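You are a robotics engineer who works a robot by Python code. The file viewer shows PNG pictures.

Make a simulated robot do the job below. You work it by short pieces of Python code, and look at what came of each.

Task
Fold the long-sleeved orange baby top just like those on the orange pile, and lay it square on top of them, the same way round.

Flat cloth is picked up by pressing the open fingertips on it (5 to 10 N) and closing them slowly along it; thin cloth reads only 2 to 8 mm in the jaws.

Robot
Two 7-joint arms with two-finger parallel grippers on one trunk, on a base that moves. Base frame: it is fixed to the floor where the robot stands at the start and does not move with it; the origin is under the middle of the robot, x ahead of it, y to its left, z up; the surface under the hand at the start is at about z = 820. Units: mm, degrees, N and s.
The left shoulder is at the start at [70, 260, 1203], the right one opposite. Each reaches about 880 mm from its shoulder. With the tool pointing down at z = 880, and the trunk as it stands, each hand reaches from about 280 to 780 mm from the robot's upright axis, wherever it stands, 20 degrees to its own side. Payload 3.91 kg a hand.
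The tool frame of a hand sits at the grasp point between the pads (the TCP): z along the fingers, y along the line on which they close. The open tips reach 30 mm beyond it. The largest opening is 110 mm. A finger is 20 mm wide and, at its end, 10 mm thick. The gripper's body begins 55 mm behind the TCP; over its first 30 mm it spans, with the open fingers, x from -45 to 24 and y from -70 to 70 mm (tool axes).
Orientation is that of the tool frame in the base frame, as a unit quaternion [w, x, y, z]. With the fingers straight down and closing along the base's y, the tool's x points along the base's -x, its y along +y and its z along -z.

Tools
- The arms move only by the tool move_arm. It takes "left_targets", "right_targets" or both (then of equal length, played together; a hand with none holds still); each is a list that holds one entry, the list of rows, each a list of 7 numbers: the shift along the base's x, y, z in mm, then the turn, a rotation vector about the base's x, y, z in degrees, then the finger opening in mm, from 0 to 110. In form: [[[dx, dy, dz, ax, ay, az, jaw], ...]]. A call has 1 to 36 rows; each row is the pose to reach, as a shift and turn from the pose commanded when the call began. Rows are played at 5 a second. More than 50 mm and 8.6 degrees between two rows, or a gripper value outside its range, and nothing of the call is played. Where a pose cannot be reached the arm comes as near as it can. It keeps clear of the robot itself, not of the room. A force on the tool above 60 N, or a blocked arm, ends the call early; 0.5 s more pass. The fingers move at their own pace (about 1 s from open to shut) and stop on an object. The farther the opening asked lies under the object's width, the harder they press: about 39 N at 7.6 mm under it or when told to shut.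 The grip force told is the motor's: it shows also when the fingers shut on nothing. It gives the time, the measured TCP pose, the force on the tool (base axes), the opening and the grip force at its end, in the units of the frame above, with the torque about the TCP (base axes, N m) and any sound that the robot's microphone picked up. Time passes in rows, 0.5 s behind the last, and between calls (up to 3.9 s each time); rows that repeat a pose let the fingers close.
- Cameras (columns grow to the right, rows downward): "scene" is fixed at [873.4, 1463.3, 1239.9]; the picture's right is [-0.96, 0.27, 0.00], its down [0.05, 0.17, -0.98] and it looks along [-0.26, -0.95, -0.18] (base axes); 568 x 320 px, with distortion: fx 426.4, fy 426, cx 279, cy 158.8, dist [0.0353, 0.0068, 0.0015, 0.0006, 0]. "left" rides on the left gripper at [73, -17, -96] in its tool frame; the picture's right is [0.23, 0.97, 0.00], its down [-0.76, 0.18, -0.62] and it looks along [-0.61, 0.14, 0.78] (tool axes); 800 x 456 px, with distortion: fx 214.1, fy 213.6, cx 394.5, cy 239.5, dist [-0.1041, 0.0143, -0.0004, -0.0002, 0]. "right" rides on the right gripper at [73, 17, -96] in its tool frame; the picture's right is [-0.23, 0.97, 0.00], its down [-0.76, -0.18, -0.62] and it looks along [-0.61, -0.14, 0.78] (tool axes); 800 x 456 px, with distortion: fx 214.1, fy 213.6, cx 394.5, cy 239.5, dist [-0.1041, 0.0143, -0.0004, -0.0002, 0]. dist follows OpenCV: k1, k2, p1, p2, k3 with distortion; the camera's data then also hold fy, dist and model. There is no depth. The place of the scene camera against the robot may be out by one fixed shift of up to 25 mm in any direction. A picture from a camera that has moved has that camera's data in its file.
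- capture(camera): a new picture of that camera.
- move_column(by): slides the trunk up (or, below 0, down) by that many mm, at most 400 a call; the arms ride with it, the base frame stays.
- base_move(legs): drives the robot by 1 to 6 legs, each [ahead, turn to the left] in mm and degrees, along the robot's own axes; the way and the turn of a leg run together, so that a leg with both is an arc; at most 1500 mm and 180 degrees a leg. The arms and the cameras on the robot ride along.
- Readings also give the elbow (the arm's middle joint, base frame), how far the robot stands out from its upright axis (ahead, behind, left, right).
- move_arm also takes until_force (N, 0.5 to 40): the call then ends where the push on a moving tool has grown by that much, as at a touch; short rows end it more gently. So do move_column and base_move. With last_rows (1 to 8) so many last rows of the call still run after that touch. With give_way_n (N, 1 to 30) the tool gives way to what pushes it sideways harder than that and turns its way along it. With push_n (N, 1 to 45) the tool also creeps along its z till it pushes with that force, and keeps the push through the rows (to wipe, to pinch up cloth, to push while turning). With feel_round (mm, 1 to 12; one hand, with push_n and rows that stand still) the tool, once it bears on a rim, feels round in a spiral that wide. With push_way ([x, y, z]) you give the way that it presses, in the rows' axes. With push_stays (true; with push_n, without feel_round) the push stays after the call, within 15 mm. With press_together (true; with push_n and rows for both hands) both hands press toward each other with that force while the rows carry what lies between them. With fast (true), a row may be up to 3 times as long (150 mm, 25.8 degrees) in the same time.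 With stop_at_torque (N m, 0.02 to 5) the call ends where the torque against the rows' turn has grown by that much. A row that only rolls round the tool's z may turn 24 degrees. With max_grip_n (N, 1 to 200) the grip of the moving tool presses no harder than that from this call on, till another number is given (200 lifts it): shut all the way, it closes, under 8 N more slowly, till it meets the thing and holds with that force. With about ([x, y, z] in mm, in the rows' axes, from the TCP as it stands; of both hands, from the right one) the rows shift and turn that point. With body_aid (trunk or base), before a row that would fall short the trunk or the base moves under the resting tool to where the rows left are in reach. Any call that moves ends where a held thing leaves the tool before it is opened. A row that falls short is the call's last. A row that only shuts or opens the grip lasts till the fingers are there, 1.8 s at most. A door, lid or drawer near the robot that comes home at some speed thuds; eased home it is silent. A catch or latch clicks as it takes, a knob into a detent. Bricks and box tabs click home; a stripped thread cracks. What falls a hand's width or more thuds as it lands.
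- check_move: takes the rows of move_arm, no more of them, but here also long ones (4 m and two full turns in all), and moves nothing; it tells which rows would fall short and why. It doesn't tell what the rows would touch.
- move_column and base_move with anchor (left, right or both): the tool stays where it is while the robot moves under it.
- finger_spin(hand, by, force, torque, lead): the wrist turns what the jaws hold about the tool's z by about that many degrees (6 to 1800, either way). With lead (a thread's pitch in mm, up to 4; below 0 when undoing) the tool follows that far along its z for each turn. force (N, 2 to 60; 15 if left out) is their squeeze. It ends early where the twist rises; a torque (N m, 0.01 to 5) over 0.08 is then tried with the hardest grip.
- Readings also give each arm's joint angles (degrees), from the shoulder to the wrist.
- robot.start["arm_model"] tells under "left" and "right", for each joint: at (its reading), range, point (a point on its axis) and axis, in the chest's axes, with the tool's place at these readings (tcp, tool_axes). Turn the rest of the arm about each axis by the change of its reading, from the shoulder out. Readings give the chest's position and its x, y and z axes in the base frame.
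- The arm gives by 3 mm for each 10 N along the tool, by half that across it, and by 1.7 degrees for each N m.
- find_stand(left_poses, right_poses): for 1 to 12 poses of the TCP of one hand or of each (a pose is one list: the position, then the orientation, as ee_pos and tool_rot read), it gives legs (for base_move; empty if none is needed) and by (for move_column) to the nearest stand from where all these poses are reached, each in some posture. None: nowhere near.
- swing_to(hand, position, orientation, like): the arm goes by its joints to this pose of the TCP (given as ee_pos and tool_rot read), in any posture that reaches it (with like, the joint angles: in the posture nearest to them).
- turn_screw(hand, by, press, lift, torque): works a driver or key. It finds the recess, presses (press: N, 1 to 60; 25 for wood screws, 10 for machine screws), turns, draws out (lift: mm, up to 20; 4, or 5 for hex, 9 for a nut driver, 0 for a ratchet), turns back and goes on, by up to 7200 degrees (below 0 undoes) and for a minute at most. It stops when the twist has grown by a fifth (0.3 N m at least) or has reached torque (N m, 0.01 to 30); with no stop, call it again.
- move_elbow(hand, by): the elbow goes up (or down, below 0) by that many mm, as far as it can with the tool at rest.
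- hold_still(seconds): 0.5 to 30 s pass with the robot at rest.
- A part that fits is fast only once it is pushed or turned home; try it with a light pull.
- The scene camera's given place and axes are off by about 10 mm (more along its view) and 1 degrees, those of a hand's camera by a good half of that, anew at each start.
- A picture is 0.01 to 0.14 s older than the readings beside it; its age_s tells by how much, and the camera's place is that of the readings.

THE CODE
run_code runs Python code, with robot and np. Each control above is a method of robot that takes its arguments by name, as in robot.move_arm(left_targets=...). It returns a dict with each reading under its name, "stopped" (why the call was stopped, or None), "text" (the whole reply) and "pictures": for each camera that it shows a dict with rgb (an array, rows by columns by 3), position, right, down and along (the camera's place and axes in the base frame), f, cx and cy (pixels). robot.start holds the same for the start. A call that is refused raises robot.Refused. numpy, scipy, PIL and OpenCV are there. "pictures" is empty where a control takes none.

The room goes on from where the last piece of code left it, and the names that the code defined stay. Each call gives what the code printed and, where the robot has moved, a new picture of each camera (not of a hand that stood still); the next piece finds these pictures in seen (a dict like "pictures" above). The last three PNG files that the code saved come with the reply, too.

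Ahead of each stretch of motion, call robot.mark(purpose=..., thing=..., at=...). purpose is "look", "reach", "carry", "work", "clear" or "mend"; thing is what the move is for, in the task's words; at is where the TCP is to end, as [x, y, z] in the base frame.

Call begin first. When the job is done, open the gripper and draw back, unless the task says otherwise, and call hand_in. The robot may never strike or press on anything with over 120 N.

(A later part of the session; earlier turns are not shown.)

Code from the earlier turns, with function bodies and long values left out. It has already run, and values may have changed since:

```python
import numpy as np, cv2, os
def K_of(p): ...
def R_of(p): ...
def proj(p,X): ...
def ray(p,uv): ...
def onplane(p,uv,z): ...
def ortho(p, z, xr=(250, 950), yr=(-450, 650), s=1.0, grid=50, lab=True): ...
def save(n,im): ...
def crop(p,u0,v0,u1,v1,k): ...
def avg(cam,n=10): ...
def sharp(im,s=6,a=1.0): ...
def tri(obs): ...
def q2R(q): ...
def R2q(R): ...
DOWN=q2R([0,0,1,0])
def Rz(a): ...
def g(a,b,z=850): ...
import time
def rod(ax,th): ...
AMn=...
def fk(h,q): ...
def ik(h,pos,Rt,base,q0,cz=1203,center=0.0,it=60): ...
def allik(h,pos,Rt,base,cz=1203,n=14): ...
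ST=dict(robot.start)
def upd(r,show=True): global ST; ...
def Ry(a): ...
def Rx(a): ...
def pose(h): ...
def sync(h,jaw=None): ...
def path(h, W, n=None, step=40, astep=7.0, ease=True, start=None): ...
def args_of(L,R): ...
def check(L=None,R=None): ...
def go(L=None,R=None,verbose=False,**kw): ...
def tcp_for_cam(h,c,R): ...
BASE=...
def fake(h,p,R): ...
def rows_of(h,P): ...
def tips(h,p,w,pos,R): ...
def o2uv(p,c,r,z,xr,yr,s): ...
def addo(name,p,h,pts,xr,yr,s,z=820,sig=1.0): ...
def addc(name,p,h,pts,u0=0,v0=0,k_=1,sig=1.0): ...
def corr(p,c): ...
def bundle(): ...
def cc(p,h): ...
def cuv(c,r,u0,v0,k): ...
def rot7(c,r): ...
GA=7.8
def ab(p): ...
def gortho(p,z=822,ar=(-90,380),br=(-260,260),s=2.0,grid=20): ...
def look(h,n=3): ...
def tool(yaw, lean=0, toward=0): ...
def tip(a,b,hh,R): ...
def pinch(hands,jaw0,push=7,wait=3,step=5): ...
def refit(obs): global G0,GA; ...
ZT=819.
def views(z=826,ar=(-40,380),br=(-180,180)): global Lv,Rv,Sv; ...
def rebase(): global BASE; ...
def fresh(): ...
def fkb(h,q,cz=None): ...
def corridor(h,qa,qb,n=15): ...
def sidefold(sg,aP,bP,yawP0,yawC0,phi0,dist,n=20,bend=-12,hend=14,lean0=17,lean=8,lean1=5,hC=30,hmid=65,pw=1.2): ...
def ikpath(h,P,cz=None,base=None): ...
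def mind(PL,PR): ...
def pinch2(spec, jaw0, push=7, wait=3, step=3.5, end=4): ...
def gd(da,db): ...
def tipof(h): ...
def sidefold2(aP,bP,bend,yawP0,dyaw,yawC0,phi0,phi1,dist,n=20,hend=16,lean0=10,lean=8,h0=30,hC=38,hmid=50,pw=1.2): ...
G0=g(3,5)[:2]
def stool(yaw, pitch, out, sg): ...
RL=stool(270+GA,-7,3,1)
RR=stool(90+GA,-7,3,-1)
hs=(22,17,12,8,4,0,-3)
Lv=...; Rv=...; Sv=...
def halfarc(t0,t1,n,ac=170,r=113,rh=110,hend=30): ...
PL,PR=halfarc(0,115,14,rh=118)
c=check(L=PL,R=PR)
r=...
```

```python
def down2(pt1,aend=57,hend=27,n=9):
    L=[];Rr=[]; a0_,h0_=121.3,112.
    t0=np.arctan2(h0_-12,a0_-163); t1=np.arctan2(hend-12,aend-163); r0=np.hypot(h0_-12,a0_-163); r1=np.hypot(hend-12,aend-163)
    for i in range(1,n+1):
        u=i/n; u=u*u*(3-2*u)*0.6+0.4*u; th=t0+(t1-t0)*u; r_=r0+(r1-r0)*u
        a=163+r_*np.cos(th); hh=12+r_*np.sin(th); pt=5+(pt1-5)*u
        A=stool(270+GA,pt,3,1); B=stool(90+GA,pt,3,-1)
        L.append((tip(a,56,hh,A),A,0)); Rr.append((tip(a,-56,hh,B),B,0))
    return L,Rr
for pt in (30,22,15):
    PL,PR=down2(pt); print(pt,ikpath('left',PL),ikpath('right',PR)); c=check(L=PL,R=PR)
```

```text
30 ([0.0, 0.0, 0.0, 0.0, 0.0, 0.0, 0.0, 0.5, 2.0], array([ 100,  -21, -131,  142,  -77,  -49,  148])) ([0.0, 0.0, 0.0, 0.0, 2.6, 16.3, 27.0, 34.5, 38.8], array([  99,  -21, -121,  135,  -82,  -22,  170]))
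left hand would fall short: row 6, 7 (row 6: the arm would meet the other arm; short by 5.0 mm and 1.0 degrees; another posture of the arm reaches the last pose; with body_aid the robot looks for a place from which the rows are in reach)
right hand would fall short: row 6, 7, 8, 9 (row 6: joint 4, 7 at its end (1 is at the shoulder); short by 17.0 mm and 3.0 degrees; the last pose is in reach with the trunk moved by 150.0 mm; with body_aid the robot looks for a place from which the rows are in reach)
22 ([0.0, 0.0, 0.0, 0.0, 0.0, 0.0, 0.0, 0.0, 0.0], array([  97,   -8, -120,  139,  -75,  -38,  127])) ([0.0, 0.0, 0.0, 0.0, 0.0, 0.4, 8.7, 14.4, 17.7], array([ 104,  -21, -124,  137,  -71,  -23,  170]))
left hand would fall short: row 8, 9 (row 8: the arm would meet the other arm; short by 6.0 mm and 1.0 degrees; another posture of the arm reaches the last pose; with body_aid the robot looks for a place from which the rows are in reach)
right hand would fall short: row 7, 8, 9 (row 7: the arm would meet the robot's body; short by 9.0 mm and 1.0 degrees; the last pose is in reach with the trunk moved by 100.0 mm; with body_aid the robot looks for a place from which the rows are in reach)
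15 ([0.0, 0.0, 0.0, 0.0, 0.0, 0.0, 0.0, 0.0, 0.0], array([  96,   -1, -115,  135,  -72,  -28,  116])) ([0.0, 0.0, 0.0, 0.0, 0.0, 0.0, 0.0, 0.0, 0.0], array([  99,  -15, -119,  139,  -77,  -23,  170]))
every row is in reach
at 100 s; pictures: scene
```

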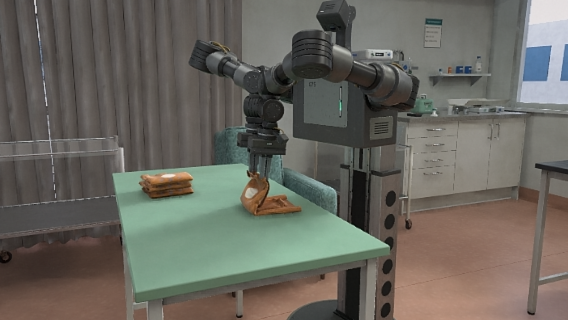

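```python
print(G0,GA)
e=onplane(Rv,[(622,5),(590,140),(566,235)],ZT-1); print(e.round(0),ab(e).round(0))
e=onplane(Lv,[(166,4),(215,150),(255,272)],ZT-1); print(e.round(0),ab(e).round(0))
qR0=np.array(ST['right_joint angles']); qL0=np.array(ST['left_joint angles'])
def margin(h,q):
    rg=AMn[h]['rg']; return int(np.minimum(q-rg[:,0],rg[:,1]-q).min())
Rg=stool(90+GA,80,0,-1); pg=tip(-78,0,8,Rg)
for back in (150,200,250,300):
  for hd in (10,22.7,35):
    bx=BASE[0]-back*np.cos(np.radians(22.7)); by=BASE[1]-back*np.sin(np.radians(22.7)); B=(bx,by,hd)
    A=stool(270+GA,40,3,1); Bq=stool(90+GA,40,3,-1)
    l=ik('left',tip(57,56,27,A),A,B,qL0,center=5); r_=ik('right',tip(57,-56,27,Bq),Bq,B,qR0,center=5)
    gq=ik('right',pg,Rg,B,r_[0],center=5)
    print(back,hd,'L',l[1],margin('left',l[0]),'R',r_[1],margin('right',r_[0]),'grip',gq[1],gq[0],gq[2])
```

```text
[452.21307611 139.98711662] 4.774616596124298
[[395.  -3. 818.]
 [379. 102. 818.]
 [358. 239. 818.]] [[ -69. -137.]
 [ -76.  -31.]
 [ -86.  107.]]
[[358. 286. 818.]
 [375. 171. 818.]
 [397. -34. 818.]] [[ -82.  153.]
 [ -74.   38.]
 [ -70. -169.]]
150 10 L 0.0 11 R 7.0 2 grip 80.6 [  59  -17 -130  100   -5 -113   42] [ 440  -94 1005]
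150 22.7 L 0.0 18 R 0.0 2 grip 187.1 [  85  -21 -130  111  -82  -52  148] [ 480   30 1155]
150 35 L 0.0 24 R 18.4 2 grip 184.7 [  95  -21 -132  118  -82  -27  170] [ 460  120 1210]
200 10 L 0.0 18 R 0.0 4 grip 51.8 [  60  -21 -131   91    1 -113   38] [ 383  -93 1011]
200 22.7 L 0.0 25 R 0.0 5 grip 176.5 [  91  -21 -134  115  -82  -49  170] [ 437   11 1190]
200 35 L 0.0 30 R 0.0 4 grip 162.6 [  95  -21 -137  115  -82  -30  170] [ 415   99 1210]
250 10 L 0.0 26 R 0.0 8 grip 23.2 [  59  -21 -127   85   -4 -113   39] [ 337 -111 1011]
250 22.7 L 0.0 31 R 0.0 7 grip 137.3 [  70  -21 -129   79  -82  -76  126] [ 363  -18 1064]
250 35 L 0.0 29 R 0.0 5 grip 142.8 [  92  -21 -145  109  -82  -39  170] [ 372   78 1190]
300 10 L 0.0 33 R 0.0 11 grip 1.3 [  56  -21 -115   76  -29 -112   54] [ 281 -129 1001]
300 22.7 L 0.0 36 R 0.0 9 grip 30.1 [  63   -9 -124   88    2 -113   36] [ 350 -104 1018]
300 35 L 0.0 26 R 0.0 7 grip 117.6 [  91  -21 -145  100  -82  -39  161] [ 325   59 1185]
at 100 s; pictures: none, as the robot has not moved
```

```python
def htool(head,pitch,camside):
    # fingers towards 'head', 'pitch' degrees from straight down, closing in the vertical plane; camera to the right (-1) or left (+1)
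    return Rz(head)*Ry(-pitch)*Rz(90 if camside<0 else 270)*DOWN
def bestik(h,p,R,B,cz,seeds):
    best=None
    for s in seeds:
        q,e,el=ik(h,p,R,B,s,cz,center=10,it=45)
        if e<1:
            m=margin(h,q)
            if best is None or m>best[0]: best=(m,q,el)
    return best
seedsR=[[70,10,-100,90,-60,-60,120],[50,10,-60,90,-20,-80,80],[30,10,-20,90,0,-30,60]]
for cz in (1201,1400):
  for ah in (400,450,500,550,600):
    row=''
    for lf in (50,-25,-100,-175,-250):
      for hd in (0,):
        R=htool(hd,80,-1); b=bestik('right',np.array([ah,lf,828.]),R,(0,0,0),cz,seedsR)
        row+=' | '+(('%2d %s'%(b[0],b[1].tolist())) if b else '--')
    print(cz,ah,row)
```

```text
1201 400  | 10 [-10, -13, -62, 98, 62, -4, -110] | 20 [-13, -3, -58, 110, 59, -8, -110] | 25 [-15, 6, -53, 119, 55, -12, -107] | 20 [-17, 17, -47, 124, 51, -16, -99] | 18 [-19, 29, -41, 126, 48, -17, -87]
1201 450  | 10 [-2, -13, -61, 93, 63, -9, -106] | 20 [-5, -3, -57, 105, 59, -13, -107] | 29 [-7, 6, -52, 114, 55, -18, -103] | 25 [-9, 17, -47, 119, 51, -21, -95] | 23 [-10, 29, -43, 121, 47, -22, -83]
1201 500  | 11 [6, -12, -61, 87, 64, -15, -100] | 20 [3, -3, -57, 99, 60, -18, -101] | 28 [1, 7, -53, 108, 56, -22, -98] | 31 [0, 18, -49, 113, 52, -25, -90] | 29 [-1, 30, -46, 115, 47, -26, -78]
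1201 550  | 14 [67, -9, -119, 83, -47, -100, 75] | 21 [12, -2, -59, 92, 60, -23, -93] | 28 [10, 9, -55, 101, 56, -26, -90] | 33 [9, 20, -53, 106, 51, -29, -82] | 36 [8, 31, -50, 108, 46, -29, -71]
1201 600  | 13 [27, -10, -71, 69, 65, -29, -78] | 23 [22, 0, -64, 83, 60, -29, -82] | 28 [20, 11, -61, 92, 56, -31, -80] | 34 [19, 21, -58, 98, 50, -32, -73] | 40 [17, 32, -55, 100, 44, -31, -63]
1400 400  |  2 [-1, -21, -54, 37, 62, 20, -66] | 16 [-5, -7, -56, 58, 58, 13, -71] | 26 [-8, 3, -54, 69, 55, 10, -70] | 32 [-10, 12, -51, 76, 52, 9, -67] | 35 [-11, 20, -48, 78, 49, 9, -61]
1400 450  | -- | 15 [2, -8, -58, 51, 59, 9, -65] | 26 [-1, 3, -56, 64, 55, 6, -66] | 33 [-3, 12, -53, 71, 51, 5, -63] | 36 [-4, 20, -50, 74, 48, 6, -58]
1400 500  | -- | 13 [9, -10, -60, 41, 58, 6, -58] | 24 [6, 1, -59, 56, 55, 3, -60] | 33 [4, 11, -56, 64, 51, 2, -58] | 37 [3, 19, -53, 67, 47, 3, -54]
1400 550  | -- | 12 [28, -11, -122, 20, 57, -44, -6] | 22 [14, -1, -61, 45, 54, 1, -52] | 32 [12, 9, -59, 55, 50, 0, -52] | 38 [10, 17, -56, 59, 46, 2, -48]
1400 600  | -- |  5 [36, -14, -142, 15, 30, -54, 28] | 19 [30, -4, -111, 21, 55, -32, -7] | 28 [19, 5, -61, 42, 48, 1, -45] | 37 [18, 14, -58, 47, 44, 3, -42]
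at 100 s; pictures: none, as the robot has not moved
```

```python
PH=np.array([872.,-225.]); PA=101.
def pu(u,v,z):
    c,s=np.cos(np.radians(PA)),np.sin(np.radians(PA)); return np.array([PH[0]+u*c-v*s,PH[1]+u*s+v*c,z])
def tp(p,R): return np.array(p)-R.apply([0,0,30])
def layseq(pend=70):
    out=[]
    for u,z,pt in ((150,1015,0),(120,975,20),(80,930,45),(46,890,pend),(-30,892,pend)):
        R=htool(PA,pt,-1); out.append((tp(pu(u,0,z),R),R,0))
    return out
def seqik(h,P,B,cz,seed):
    q=np.array(seed,float); ms=[];qs=[]
    for p,R,j in P:
        q,e,el=ik(h,p,R,B,q,cz,center=10,it=45)
        if e>1: return None
        ms.append(margin(h,q)); qs.append(q.tolist())
    return min(ms),qs
t0=time.time()
for cz in (1201,1330):
  for bx,by in ((200,24),(280,-20),(310,-100),(320,-200)):
    for hd in (-15,5,25,45):
        for seed in ([100,10,-115,90,-65,15,10],):
            s=seqik('right',layseq(),(bx,by,hd),cz,seed)
            if s: print(cz,bx,by,hd,s[0],s[1][0],s[1][3])
print(time.time()-t0)
```

```text
1201 200 24 25 9 [122, 41, -125, 96, -75, 23, -25] [66, 67, -91, 60, -42, 72, -65]
1201 280 -20 5 17 [118, 9, -118, 89, -67, 28, -18] [70, 45, -88, 68, -44, 57, -59]
1201 280 -20 25 12 [124, 38, -120, 114, -72, 21, -5] [50, 78, -78, 90, -23, 54, -48]
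1201 310 -100 5 18 [118, 0, -116, 86, -66, 30, -9] [64, 43, -81, 81, -39, 43, -50]
1201 310 -100 25 15 [122, 27, -117, 112, -69, 22, 6] [49, 74, -77, 101, -19, 40, -42]
1201 310 -100 45 6 [131, 56, -121, 132, -78, 19, 17] [37, 99, -99, 108, 23, 43, -35]
1201 320 -200 5 7 [118, -16, -117, 69, -66, 37, -9] [63, 33, -79, 83, -36, 32, -44]
1201 320 -200 25 17 [119, 12, -116, 98, -67, 26, 8] [50, 63, -75, 104, -21, 27, -38]
1201 320 -200 45 12 [125, 40, -119, 121, -72, 20, 21] [36, 91, -87, 115, 13, 28, -35]
1330 280 -20 5 17 [102, 10, -116, 87, -67, 13, -19] [62, 31, -99, 41, -38, 70, -70]
1330 280 -20 25 14 [104, 40, -116, 111, -70, 4, -6] [39, 64, -77, 69, -25, 60, -63]
1330 280 -20 45 4 [106, 73, -115, 130, -80, -3, 0] [-2, 78, -76, 70, 51, 59, -20]
1330 310 -100 5 18 [101, 0, -115, 84, -66, 14, -11] [56, 32, -85, 57, -41, 51, -68]
1330 310 -100 25 16 [103, 27, -116, 109, -68, 5, 4] [36, 62, -74, 81, -20, 46, -56]
1330 310 -100 45 10 [106, 57, -117, 130, -74, -2, 14] [9, 80, -82, 88, 33, 46, -36]
1330 320 -200 5 7 [100, -16, -115, 65, -68, 20, -13] [54, 24, -82, 60, -38, 41, -62]
1330 320 -200 25 18 [102, 12, -115, 96, -66, 10, 7] [38, 53, -73, 85, -20, 33, -53]
1330 320 -200 45 14 [104, 41, -116, 119, -70, 1, 20] [17, 75, -77, 96, 17, 33, -41]
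1.156628131866455
at 100 s; pictures: none, as the robot has not moved
```

```python
def gripseq(pt):
    out=[]
    for a,hh,p_ in ((-100,110,20),(-140,40,50),(-150,-15,pt),(-82,-15,pt),(-82,10,pt),(-50,80,45),(0,150,15),(10,200,0)):
        R=htool(GA+2,p_,-1); out.append((tip(a,0,hh,R),R,0))
    return out
for pt in (60,72):
 for cz in (1201,1330,1420):
  for bx,by in ((20,-50),(-60,-80),(-140,-110),(-60,0),(-140,0),(-60,100),(-140,100),(-220,0)):
    row=''
    for hd in (5,15,25,35):
        s=seqik('right',gripseq(pt),(bx,by,hd),cz,qR0)
        row+=' | '+('%2d %s'%(s[0],s[1][3]) if s else '--')
    if row.count('--')<4: print(pt,cz,bx,by,row)
```

```text
60 1330 -220 0  | -- |  9 [58, -1, -121, 69, -12, -76, 46] | -- | --
60 1420 -140 -110  | -- | -- |  6 [36, -16, -116, 30, 16, -67, 22] |  2 [44, -5, -117, 49, -12, -80, 55]
60 1420 -140 0  | -- |  5 [44, -8, -130, 55, 9, -75, 36] | -- | --
60 1420 -140 100  |  2 [46, -3, -139, 63, 26, -73, 23] |  6 [53, -1, -141, 72, -18, -82, 73] | -- | --
60 1420 -220 0  | -- |  7 [36, -8, -107, 34, 30, -52, 0] | 15 [47, 4, -123, 55, 10, -71, 35] | 14 [51, 11, -125, 65, -15, -79, 67]
72 1330 -220 0  | -- |  9 [58, -8, -135, 61, -12, -82, 60] | -- | --
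72 1420 -140 -110  | -- | -- | -- |  2 [37, -12, -127, 30, 7, -80, 45]
72 1420 -140 0  | -- |  3 [37, -14, -142, 37, 24, -76, 31] | -- | --
72 1420 -220 0  | -- |  2 [35, -20, -145, 11, 2, -56, 53] |  9 [42, -3, -135, 39, 18, -74, 39] | 13 [47, 4, -134, 53, -19, -84, 78]
at 100 s; pictures: none, as the robot has not moved
```

```python
def gripseq(pt,plift=35):
    out=[]
    for a,hh,p_ in ((-170,10,pt),(-150,-15,pt),(-82,-15,pt),(-82,10,pt),(-55,70,(pt+plift)/2),(-10,140,plift),(0,200,plift)):
        R=htool(GA+2,p_,-1); out.append((tip(a,0,hh,R),R,0))
    return out
def carry(B,plift):
    out=[]
    for f in (0.25,.5,.75,1):
        R=htool(B[2]-26+f*(PA-B[2]+26),plift,-1)
        p0=np.r_[np.array(B[:2])+Rz(B[2]).apply([540,-50,0])[:2],1020]
        out.append((tp(p0+(pu(150,0,1020)-p0)*f,R),R,0))
    return out
def layseq(pl=35,pend=70):
    out=[]
    for u,z,pt in ((120,975,pl),(80,930,(pl+pend)/2),(46,890,pend),(-30,892,pend)):
        R=htool(PA,pt,-1); out.append((tp(pu(u,0,z),R),R,0))
    return out
for cz in (1280,1400):
  for A in ((-41,-101,32.7),(-90,-130,32.7),(-80,-110,26)):
    for plift in (10,35):
        s=seqik('right',gripseq(80,plift),A,cz,[0,0,-57,80,58,-5,-80])
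        if not s: print(cz,A,plift,'no'); continue
        row=''
        for B in ((211,40,30),(290,-50,10),(300,-90,22)):
            s2=seqik('right',carry(B,plift)+layseq(plift),B,cz,s[1][-1]); row+=' | '+('%d %s'%(s2[0],s2[1][-2]) if s2 else '--')
        print(cz,A,plift,s[0],s[1][3],s[1][-1],row)
```

```text
1280 (-41, -101, 32.7) 10 no
1280 (-41, -101, 32.7) 35 no
1280 (-90, -130, 32.7) 10 no
1280 (-90, -130, 32.7) 35 no
1280 (-80, -110, 26) 10 no
1280 (-80, -110, 26) 35 no
1400 (-41, -101, 32.7) 10 no
1400 (-41, -101, 32.7) 35 no
1400 (-90, -130, 32.7) 10 no
1400 (-90, -130, 32.7) 35 no
1400 (-80, -110, 26) 10 no
1400 (-80, -110, 26) 35 no
at 100 s; pictures: none, as the robot has not moved
```

```python
for cz in (1201,1400):
  for ah,lf,rel in ((450,-20,-25),(450,-100,0),(450,-200,0),(500,-100,-15),(400,-250,15)):
    q=np.array([0,0,-57,80,58,-5,-80.]); row=''
    for pt,dz,da in ((80,0,-70),(80,0,0),(65,30,10),(50,80,30),(35,140,60),(20,200,80),(0,200,80)):
        R=htool(rel,pt,-1); q,e,el=ik('right',np.array([ah+da,lf,828.+dz]),R,(0,0,0),q,cz,center=10,it=60)
        row+=' | %d: %s'%(pt,('%.0f!'%e if e>1 else str(margin('right',q))))
        if pt in (80,35,0) and da>=0: row+=str(q.tolist())
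    print(cz,ah,lf,rel,row)
```

```text
1201 450 -20 -25  | 80: 2 | 80: 2[-2, -21, -55, 86, 81, 1, -104] | 65: 21! | 50: 66! | 35: 119![13, -21, -42, 113, 82, -47, -130] | 20: 170! | 0: 121![34, -16, -22, 103, -1, -113, -37]
1201 450 -100 0  | 80: 24 | 80: 28[-8, 5, -50, 114, 53, -17, -104] | 65: 18 | 50: 31! | 35: 94![12, -21, -26, 126, 82, -64, -170] | 20: 161! | 0: 133![29, -10, -16, 113, -1, -113, -70]
1201 450 -200 0  | 80: 17 | 80: 24[-11, 19, -42, 120, 46, -21, -92] | 65: 13 | 50: 24! | 35: 94![12, -21, -10, 130, 75, -70, -170] | 20: 163! | 0: 143![24, -2, -9, 120, 3, -113, -83]
1201 500 -100 -15  | 80: 16 | 80: 15[-2, -8, -45, 101, 62, -12, -107] | 65: 8 | 50: 31! | 35: 91![21, -21, -26, 111, 82, -57, -148] | 20: 149! | 0: 117![36, -12, -11, 100, -6, -113, -55]
1201 400 -250 15  | 80: 14 | 80: 19[-12, 46, -52, 125, 44, -15, -72] | 65: 7 | 50: 10! | 35: 2[112, 44, -124, 142, -57, -38, 74] | 20: 13 | 0: 14[121, 34, -118, 116, -70, 18, 64]
1400 450 -20 -25  | 80: 22! | 80: 3[23, -20, -138, 16, 54, -84, 4] | 65: 2 | 50: 15 | 35: 13[37, 5, -73, 92, 7, -102, -4] | 20: 4 | 0: 20![27, -15, -21, 86, -7, -113, -33]
1400 450 -100 0  | 80: 25 | 80: 24[-3, 1, -49, 65, 49, 10, -71] | 65: 30 | 50: 30 | 35: 29[24, 16, -63, 106, 40, -86, -66] | 20: 7 | 0: 32![24, -7, -20, 95, 5, -113, -73]
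1400 450 -200 0  | 80: 36 | 80: 35[-6, 12, -44, 74, 44, 8, -66] | 65: 42 | 50: 37 | 35: 31[6, 14, -26, 113, 8, -81, -69] | 20: 8 | 0: 39![21, 0, -12, 101, 9, -113, -87]
1400 500 -100 -15  | 80: 12 | 80: 10[5, -13, -38, 46, 57, 14, -68] | 65: 19 | 50: 18 | 35: 25[32, 12, -66, 93, 42, -90, -53] | 20: 9 | 0: 13![33, -9, -17, 81, 5, -113, -61]
1400 400 -250 15  | 80: 39 | 80: 45[-9, 29, -51, 79, 39, 15, -58] | 65: 46 | 50: 30 | 35: 24[28, 49, -55, 120, -46, -57, 8] | 20: 20 | 0: 16[90, 34, -113, 106, -68, -7, 56]
at 100 s; pictures: none, as the robot has not moved
```

```python
for nm,uv in dict(blackleg=(531,316),trolley=(361,228),cab1=(445,205),cab2=(520,197)).items(): print(nm,onplane(Sv,[uv],0).round(0))
print('bin',onplane(Rv,[(668,225)],0).round(0))
robot.mark(purpose='work',thing='fold the baby top in half',at=list(map(float,tip(57,56,27,RL))))
r=upd(robot.move_column(by=190,anchor='both')); print(r['text'][:200]); sync('left'); sync('right'); rebase()
print(ab(tipof('left')),tipof('left')[2]-ZT,ab(tipof('right')),tipof('right')[2]-ZT)
def down2(pt1,aend=57,hend=27,n=9,out=5):
    L=[];Rr=[]; a0_,h0_=121.3,112.
    t0=np.arctan2(h0_-12,a0_-163); t1=np.arctan2(hend-12,aend-163); r0=np.hypot(h0_-12,a0_-163); r1=np.hypot(hend-12,aend-163)
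    for i in range(1,n+1):
        u=i/n; u=u*u*(3-2*u)*0.6+0.4*u; th=t0+(t1-t0)*u; r_=r0+(r1-r0)*u
        a=163+r_*np.cos(th); hh=12+r_*np.sin(th); pt=5+(pt1-5)*u; o=3+(out-3)*u
        A=stool(270+GA,pt,o,1); B=stool(90+GA,pt,o,-1)
        L.append((tip(a,56,hh,A),A,0)); Rr.append((tip(a,-56,hh,B),B,0))
    return L,Rr
for pt in (32,26,20):
    PL,PR=down2(pt); print(pt,ikpath('right',PR)); c=check(L=PL,R=PR)
```

```text
blackleg [[-975. -202.    0.]]
trolley [[ -713. -1650.     0.]]
cab1 [[-1820. -2048.     0.]]
cab2 [[-2773. -2108.     0.]]
bin [[-1018.   976.     0.]]
stopped: None t 103.7
  left [565.3, 206.9, 959.5] [0.05, 0.678, 0.733, 0.014] F [0.1, -0.7, -0.1] w 2.6 gf 38.9 q [83.9, 2.1, -119.4, 104.2, -58.5, -17.5, 81.3]
  right [576.8, 92.7, 959.3] [-0.05, 0.735, -0.676, 0.011] F [-0.4, 0.2, -0.5] w 2.9 gf 38.6 q [84.1, 6.0, -122.5, 115.7, -62.3, -25.0, 124.7]
t: 103.7
left_ee_pos: [565.3, 206.9, 959.5]
left_tool_rot: [0.05, 0.678, 0.733, 0.014]
left_force: [0.1, -0.7, -0.1]
left_torque: [0.0, 0.03, -0.02]
left_gripper_width: 2.6
left_finger_force: 38.9
lef
base (198.1, 24.6, 22.68024400474331) 1390.8
[120.90581324  55.62339587] 110.66181356028846 [122.86982922 -55.94935505] 110.4572879972635
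32 ([0.0, 0.0, 0.0, 0.0, 0.0, 0.0, 10.9, 17.6, 23.0], array([  67,  -21, -145,  110,  -82,  -51,  170]))
right hand would fall short: row 8, 9 (row 8: joint 2, 5, 7 at its end (1 is at the shoulder); short by 13.0 mm and 3.0 degrees; another posture of the arm reaches the last pose; with body_aid the robot looks for a place from which the rows are in reach)
26 ([0.0, 0.0, 0.0, 0.0, 0.0, 0.0, 0.0, 0.0, 0.0], array([  67,  -20, -143,  109,  -82,  -50,  165]))
every row is in reach
20 ([0.0, 0.0, 0.0, 0.0, 0.0, 0.0, 0.0, 0.0, 0.0], array([  69,  -13, -137,  111,  -74,  -49,  151]))
every row is in reach
at 104 s; pictures: scene
```

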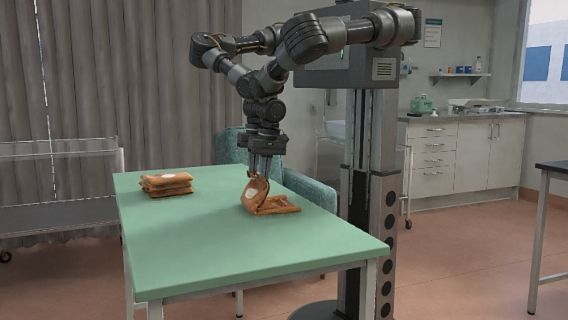

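```python
PL,PR=down2(20,aend=57,hend=26)
r=go(L=PL,R=PR); views(835,ar=(-40,260),br=(-150,150))
save('c.png',np.hstack([crop(Lv,300,100,540,290,3),crop(Rv,260,90,500,280,3)]))
```

```text
stopped: None t 106.0
  left [494.2, 202.8, 874.0] [0.147, 0.672, 0.719, 0.102] F [0.1, -1.1, 0.5] w 2.6 gf 39.0 q [67.2, 6.5, -126.7, 110.6, -48.8, -53.6, 75.5]
  right [504.0, 85.2, 874.6] [-0.156, 0.729, -0.66, 0.088] F [0.0, 0.8, 0.8] w 2.6 gf 39.2 q [68.2, -12.5, -136.3, 110.4, -75.7, -49.3, 151.1]
at 106 s; pictures: scene, right, left, a.png, b.png, c.png
```

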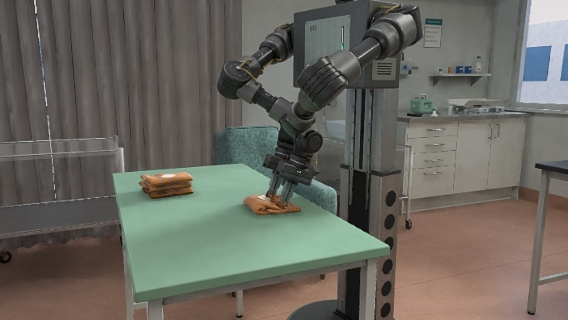

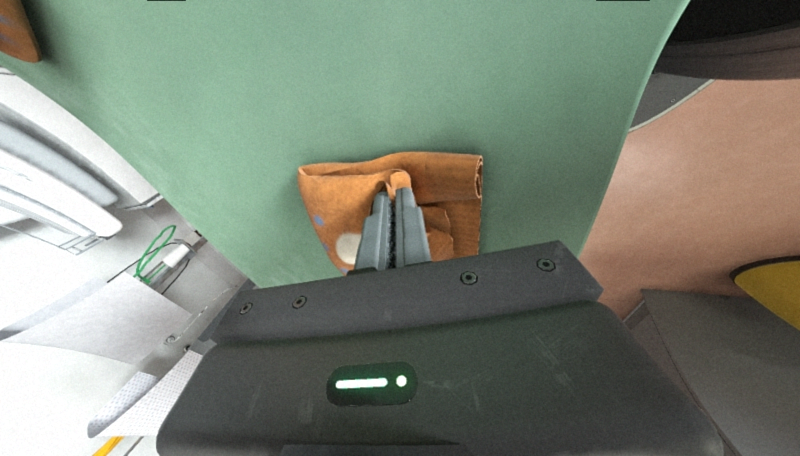

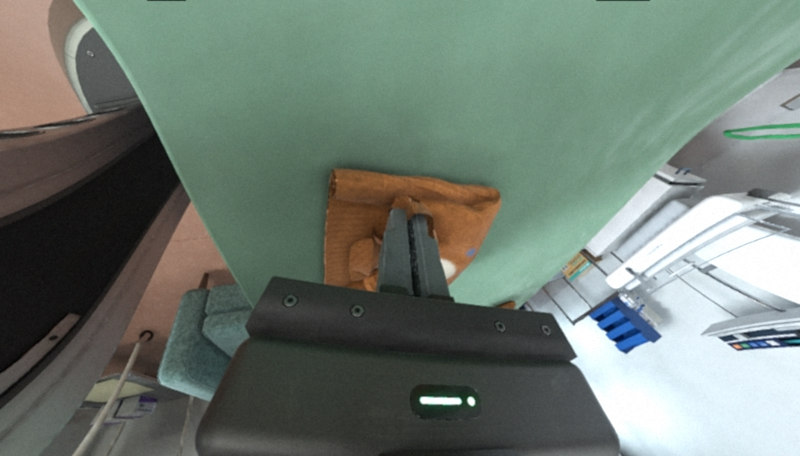

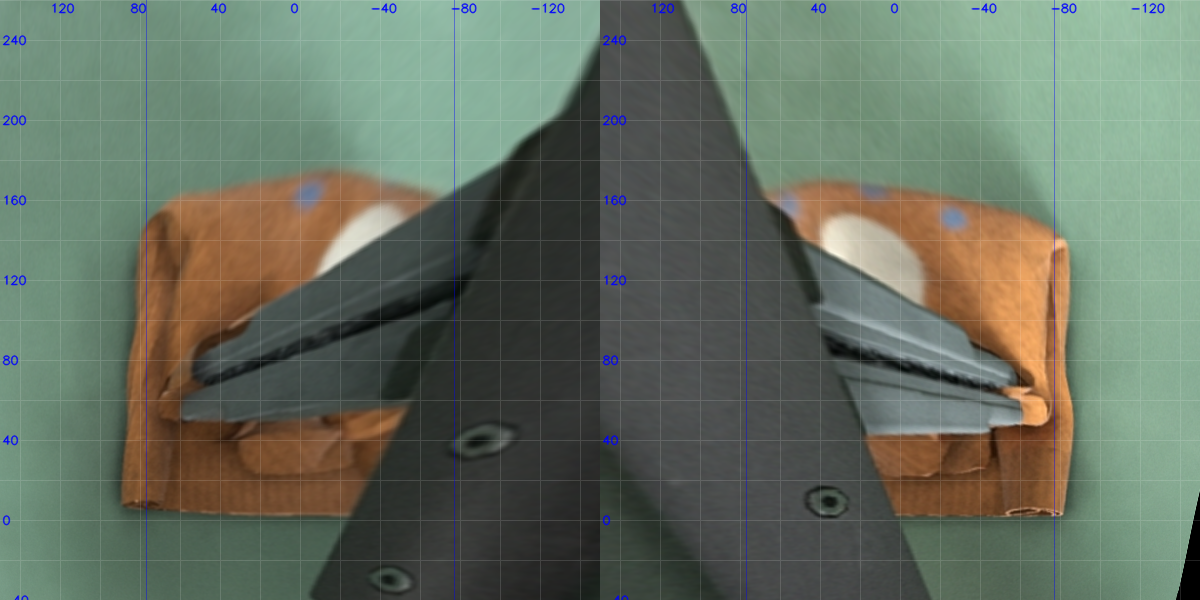

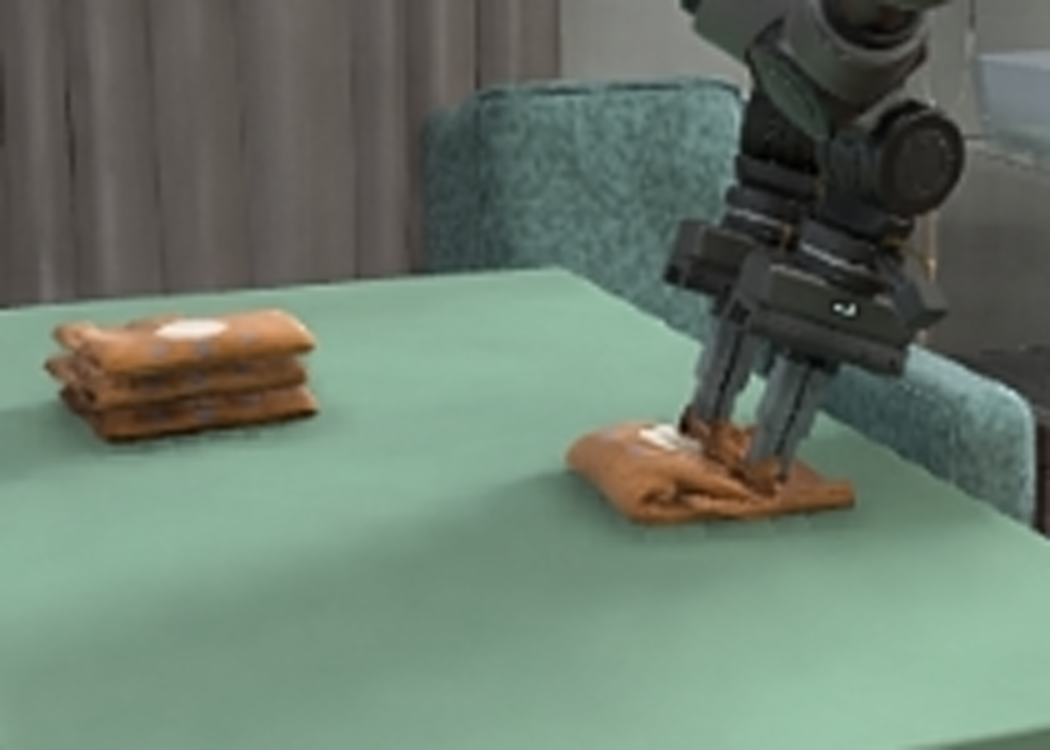

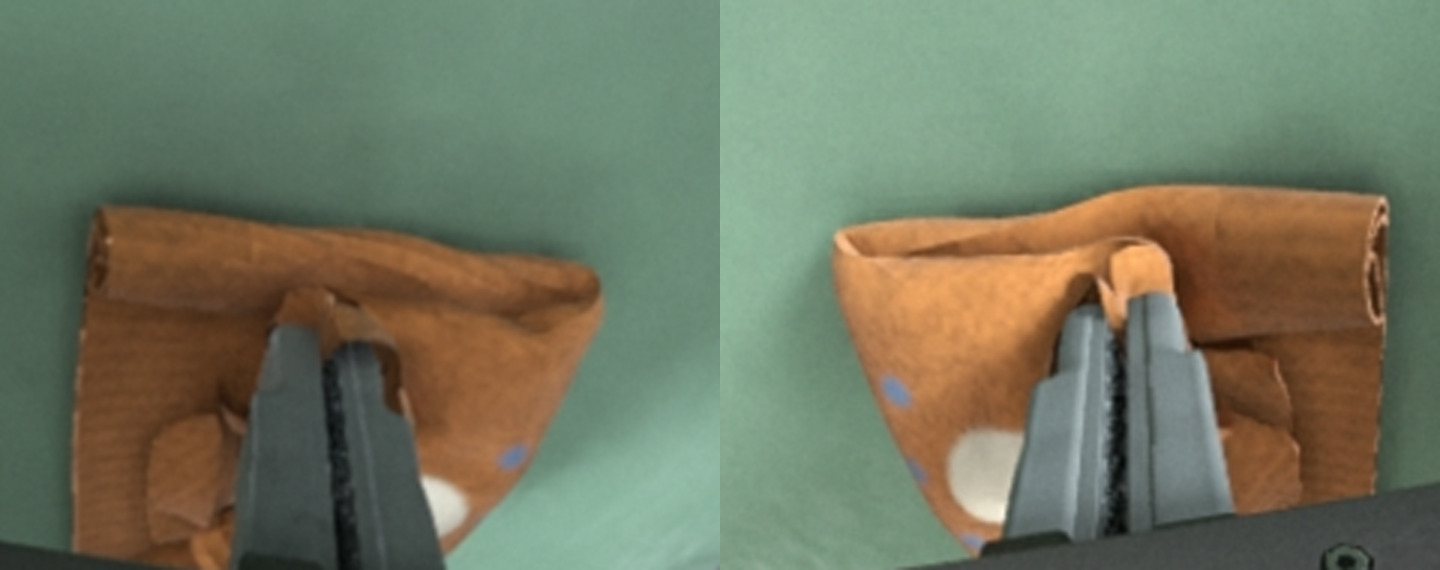

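```python
def both(Wp,n=None):
    L=path('left',[(tip(a,56,hh,stool(270+GA,pt,o,1)),stool(270+GA,pt,o,1),j) for a,hh,pt,o,j in Wp],n=n)
    R=path('right',[(tip(a,-56,hh,stool(90+GA,pt,o,-1)),stool(90+GA,pt,o,-1),j) for a,hh,pt,o,j in Wp],n=n)
    return L,R
PL,PR=both([(85,62,20,5,0),(120,86,20,5,0),(150,92,20,5,0),(125,84,22,5,0),(93,58,24,5,0),(76,26,25,5,0)],n=16)
c=check(L=PL,R=PR)
if 'short' not in c['text']:
    robot.mark(purpose='mend',thing='set the half fold of the baby top right',at=list(map(float,PL[-1][0])))
    r=go(L=PL,R=PR); views(835,ar=(-40,260),br=(-150,150))
    save('c.png',np.hstack([crop(Lv,300,100,540,290,3),crop(Rv,260,90,500,280,3)]))
```

```text
every row is in reach
stopped: None t 109.7
  left [510.7, 204.5, 872.8] [0.176, 0.668, 0.711, 0.132] F [-0.1, -1.1, 0.6] w 2.6 gf 39.4 q [65.1, 8.9, -124.9, 109.6, -43.9, -58.8, 67.3]
  right [520.3, 87.4, 873.5] [-0.186, 0.725, -0.652, 0.117] F [-0.1, 0.8, 0.5] w 2.6 gf 39.3 q [68.0, -14.8, -138.8, 108.4, -79.5, -50.6, 155.5]
at 110 s; pictures: scene, right, left, a.png, b.png, c.png
```

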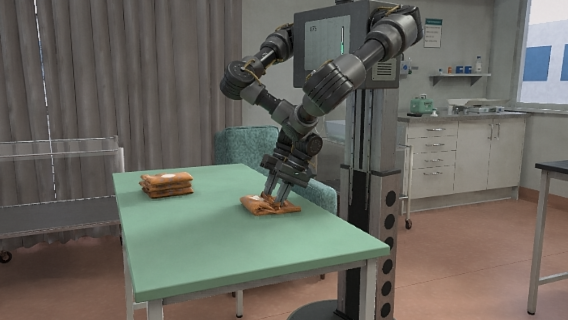

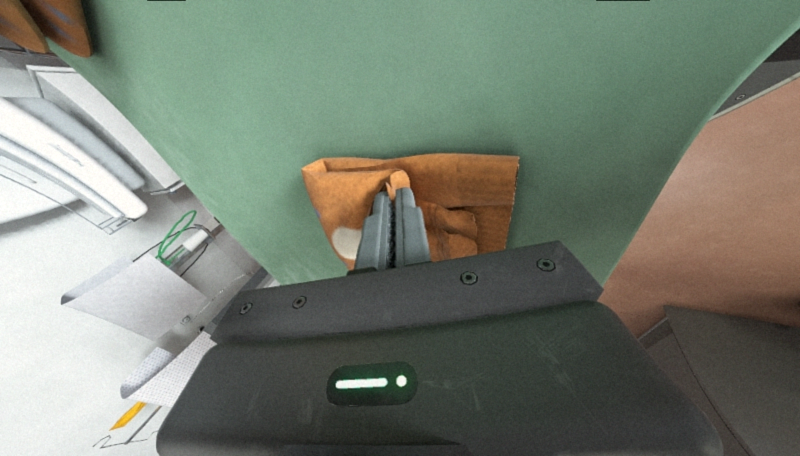

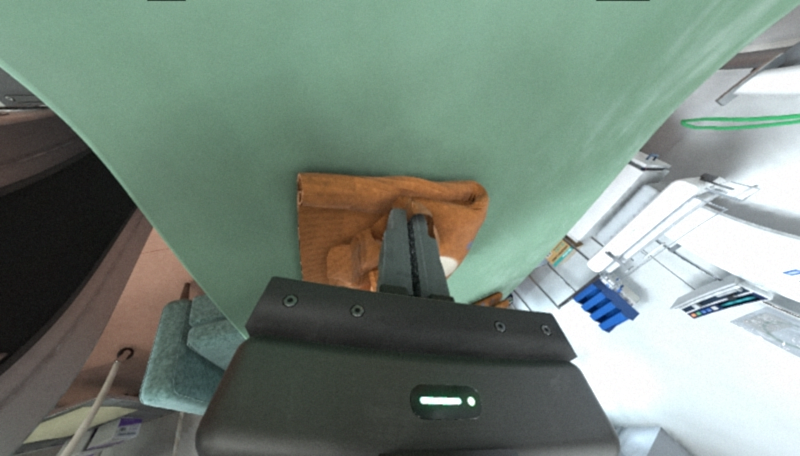

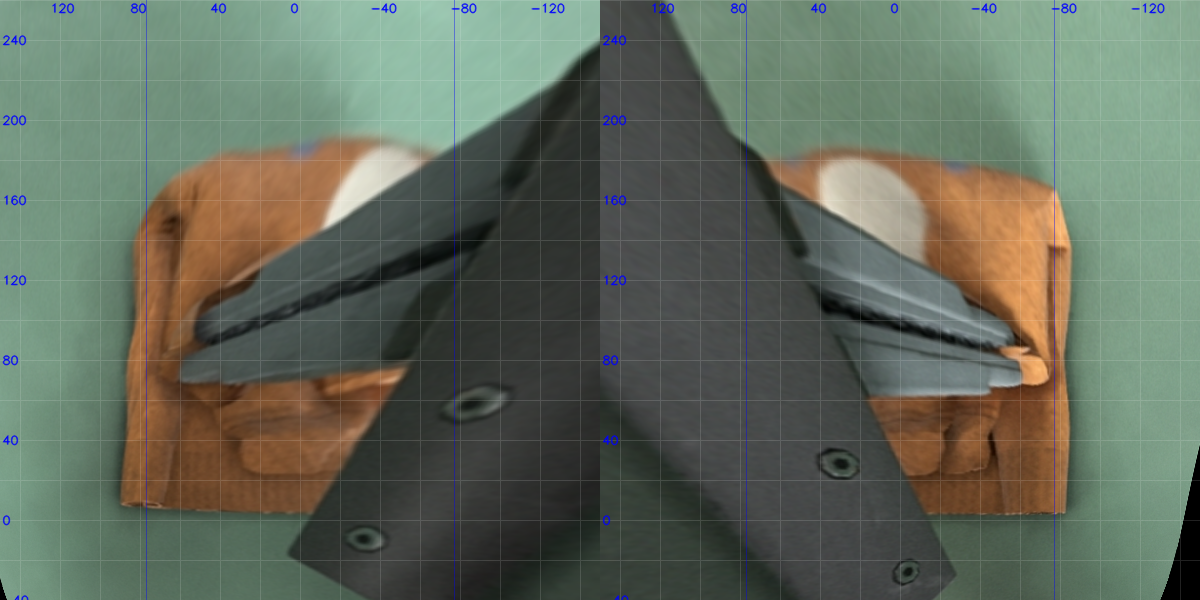

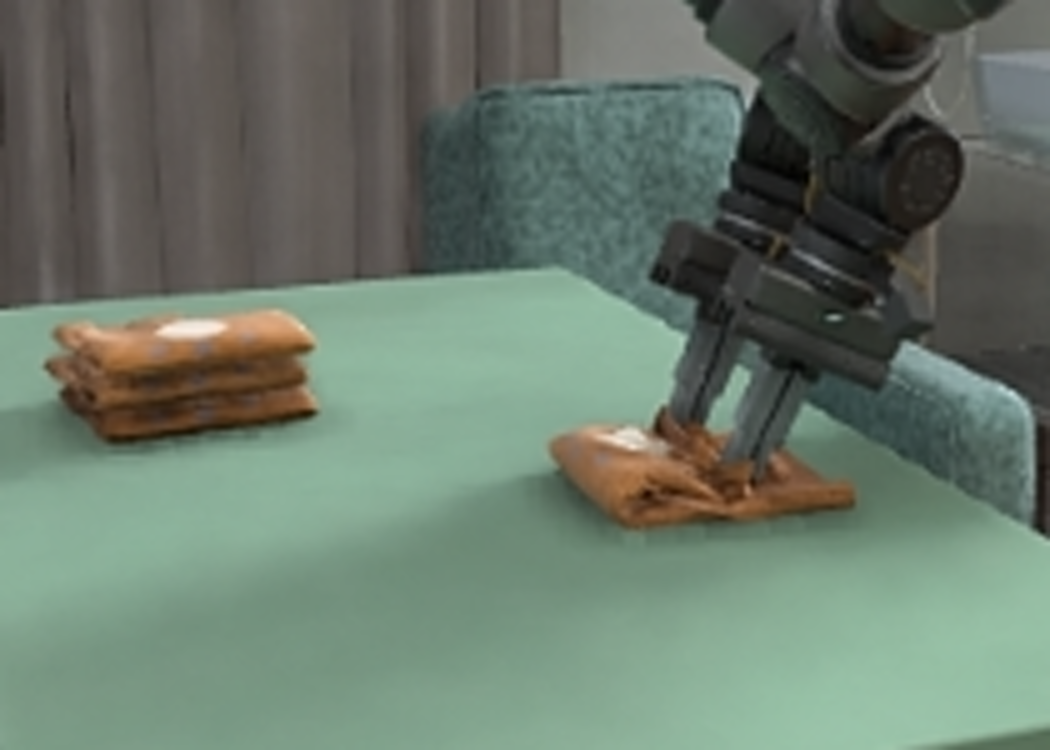

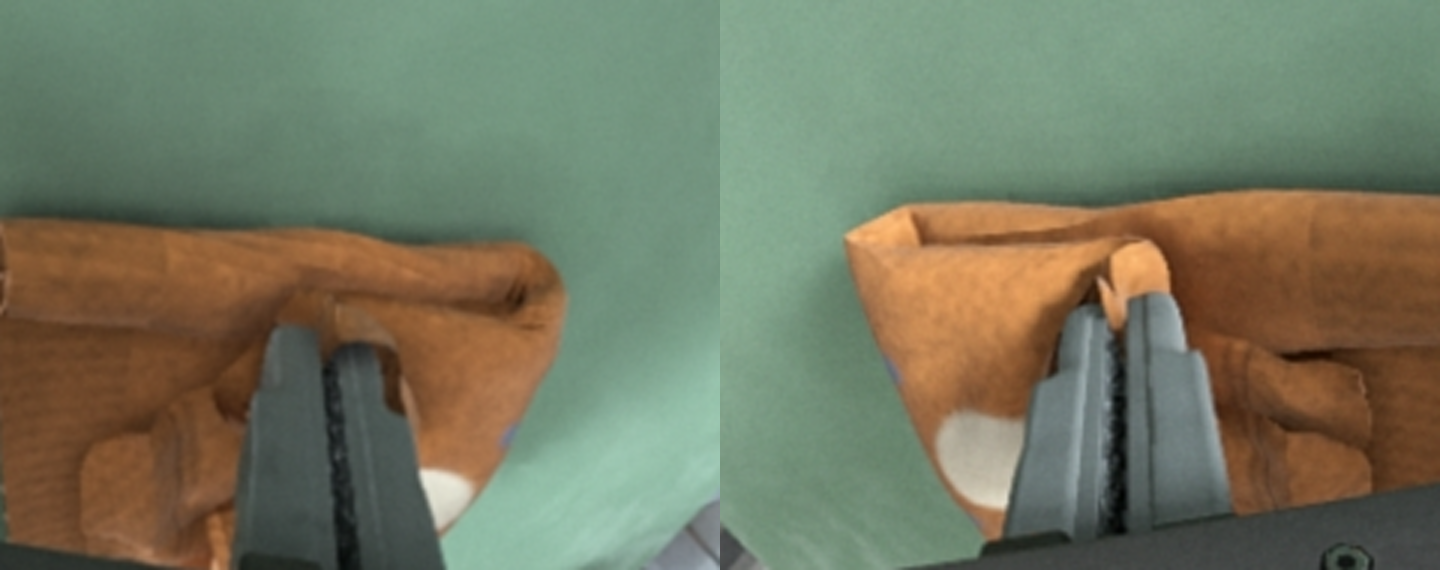

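```python
def rowsboth(Wp):
    L=[(tip(a,56,hh,stool(270+GA,pt,o,1)),stool(270+GA,pt,o,1),j) for a,hh,pt,o,j in Wp]
    R=[(tip(a,-56,hh,stool(90+GA,pt,o,-1)),stool(90+GA,pt,o,-1),j) for a,hh,pt,o,j in Wp]
    return L,R
PL,PR=rowsboth([(73,28,25,5,0),(70,31,25,5,0),(69,33,25,5,14),(65,35,24,5,24),(60,37,23,5,32),(54,38,22,5,38),(45,39,20,5,40),(35,40,17,5,40),(26,43,13,5,40),(20,52,10,5,40),(18,70,7,5,40),(18,88,5,5,40),(18,96,4,5,40)])
c=check(L=PL,R=PR)
if 'short' not in c['text']:
    robot.mark(purpose='clear',thing='collar of the baby top',at=list(map(float,PL[-1][0])))
    r=go(L=PL,R=PR); views(838,ar=(-40,260),br=(-150,150))
```

```text
every row is in reach
stopped: None t 113.0
  left [463.6, 200.0, 945.3] [0.054, 0.679, 0.732, 0.0] F [0.1, -0.1, 0.2] w 40.6 gf 0.0 q [73.2, 6.5, -114.7, 120.1, -70.3, -32.1, 92.9]
  right [472.7, 82.5, 946.1] [-0.055, 0.736, -0.674, -0.006] F [-0.1, 0.1, -0.2] w 40.9 gf 0.1 q [76.8, -5.1, -124.1, 124.5, -70.5, -35.5, 146.4]
at 113 s; pictures: scene, right, left, a.png, b.png
```

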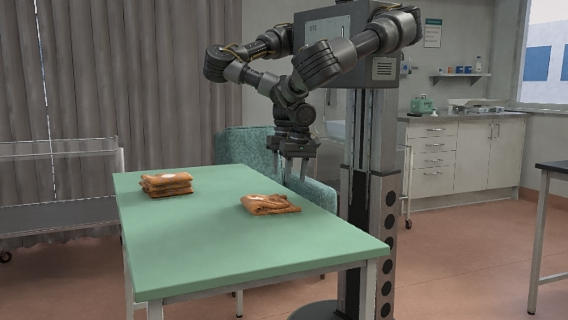

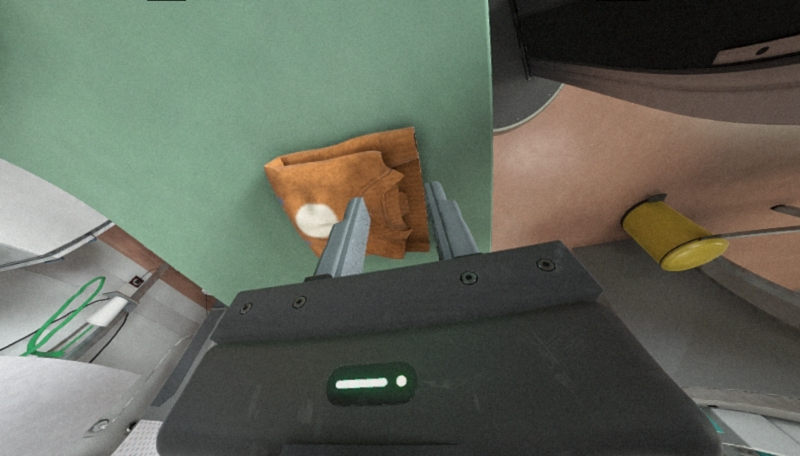

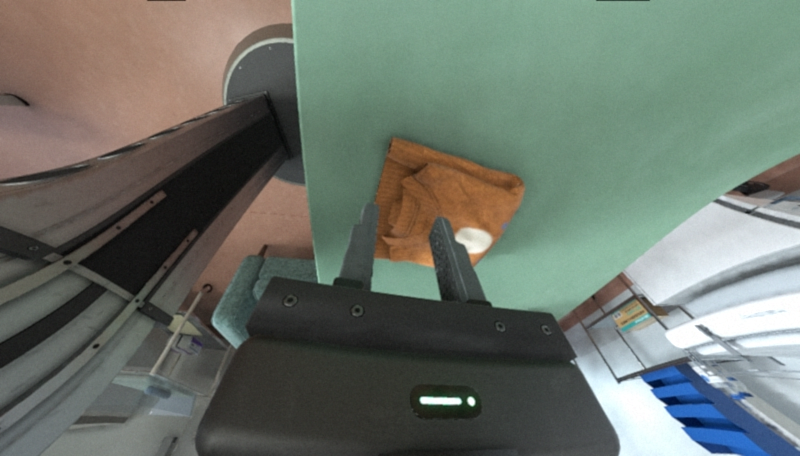

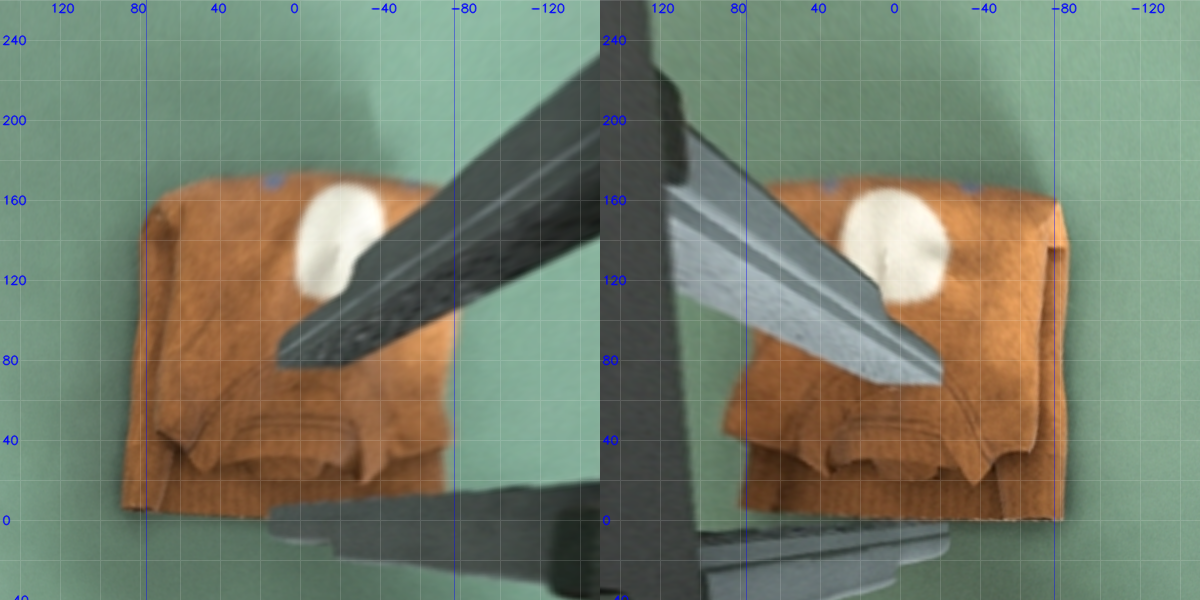

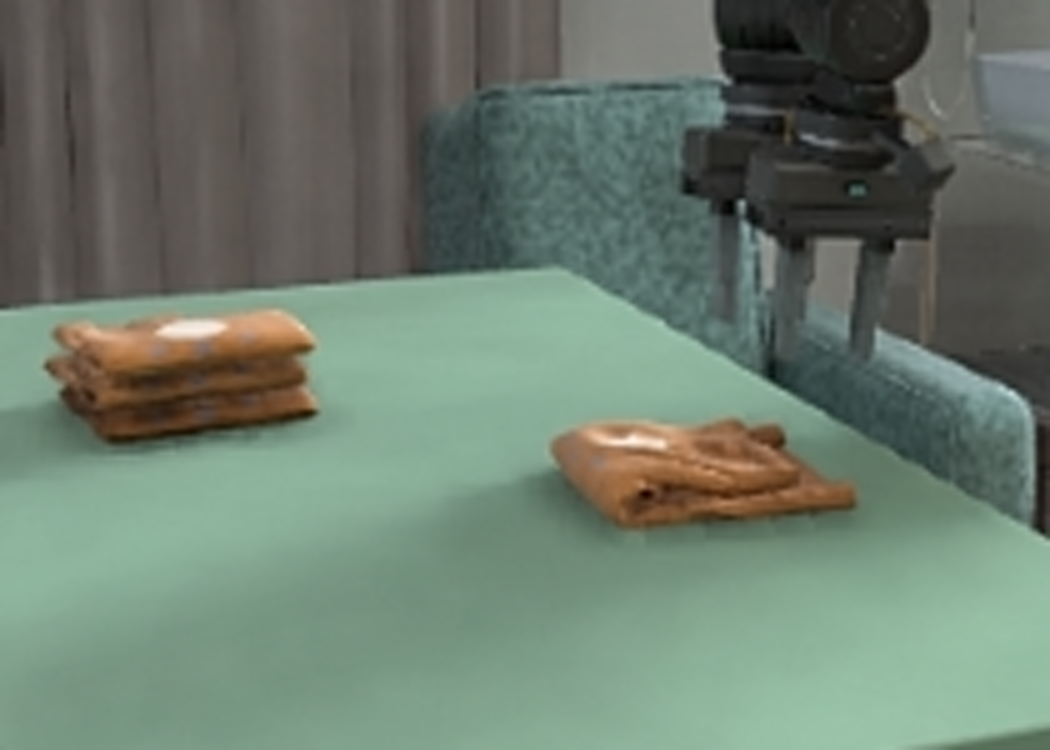

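```python
CZ=ST['chest position'][2]
def gripseq(pt,plift):
    out=[]
    for a,hh,p_ in ((-175,10,pt),(-160,-15,pt),(-78,-15,pt),(-78,10,pt),(-60,70,(pt+plift)/2),(-20,140,plift),(0,200,plift)):
        R=htool(GA+1,p_,-1); out.append((tip(a,0,hh,R),R,0))
    return out
def rel(A,B,p,R):
    d=Rz(B[2]-A[2]); return d.apply(np.array(p)-[A[0],A[1],0])+[B[0],B[1],0], d*R
def carry(A,B,last,plift):
    p0,R0_=rel(A,B,last[0],last[1]); h0=GA+1+B[2]-A[2]; out=[]
    R1_=htool(PA,plift,-1); p1=tp(pu(125,0,1015),R1_)
    for f in np.linspace(0.125,1,8): out.append((p0+(p1-p0)*f,htool(h0+f*(PA-h0),plift,-1),0))
    return out
def layseq(pl,pend=75):
    out=[]
    for u,z,pt in ((105,975,pl),(80,930,(pl+pend)/2),(58,892,pend),(-25,894,pend)):
        R=htool(PA,pt,-1); out.append((tp(pu(u,0,z),R),R,0))
    return out
for A in ((-105,300,0),(-105,230,0),(-110,160,8),(-110,100,15),(-120,170,0),(-80,250,-8)):
  for plift in (25,40):
    Gs=gripseq(80,plift); s=seqik('right',Gs,A,CZ,[0,5,-52,70,50,5,-70])
    if not s: print(A,plift,'no'); continue
    row=''
    for B in ((250,-20,25),(300,-80,5),(305,-100,22),(320,-180,25)):
        s2=seqik('right',carry(A,B,Gs[-1],plift)+layseq(plift),B,CZ,s[1][-1]); row+=' | '+('%d %s'%(s2[0],s2[1][-2]) if s2 else '--')
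    print(A,plift,s[0],s[1][3],s[1][-1],row)
```

```text
(-105, 300, 0) 25 9 [-5, 15, -49, 78, 42, 6, -68] [20, 4, -23, 112, 14, -106, -86]  | -- | -- | -- | --
(-105, 300, 0) 40 26 [-5, 15, -49, 78, 42, 6, -68] [14, 10, -27, 118, 9, -88, -75]  | -- | -- | -- | --
(-105, 230, 0) 25 9 [-3, 6, -52, 73, 46, 6, -71] [27, 5, -41, 107, 27, -106, -80]  | -- | -- | -- | --
(-105, 230, 0) 40 24 [-3, 6, -52, 73, 46, 6, -71] [29, 16, -58, 113, 36, -91, -71]  | -- | -- | -- | --
(-110, 160, 8) 25 no
(-110, 160, 8) 40 no
(-110, 100, 15) 25 no
(-110, 100, 15) 40 no
(-120, 170, 0) 25 12 [1, -1, -55, 63, 49, 6, -71] [32, -1, -46, 98, 28, -103, -76]  | -- | -- | -- | --
(-120, 170, 0) 40 19 [1, -1, -55, 63, 49, 6, -71] [34, 9, -64, 104, 36, -91, -66]  | -- | -- | -- | --
(-80, 250, -8) 25 10 [-2, 8, -58, 73, 43, 6, -71] [27, 0, -44, 106, 25, -105, -83]  | -- | -- | -- | --
(-80, 250, -8) 40 26 [-2, 8, -58, 73, 43, 6, -71] [27, 10, -58, 112, 32, -89, -75]  | -- | -- | -- | --
at 113 s; pictures: none, as the robot has not moved
```

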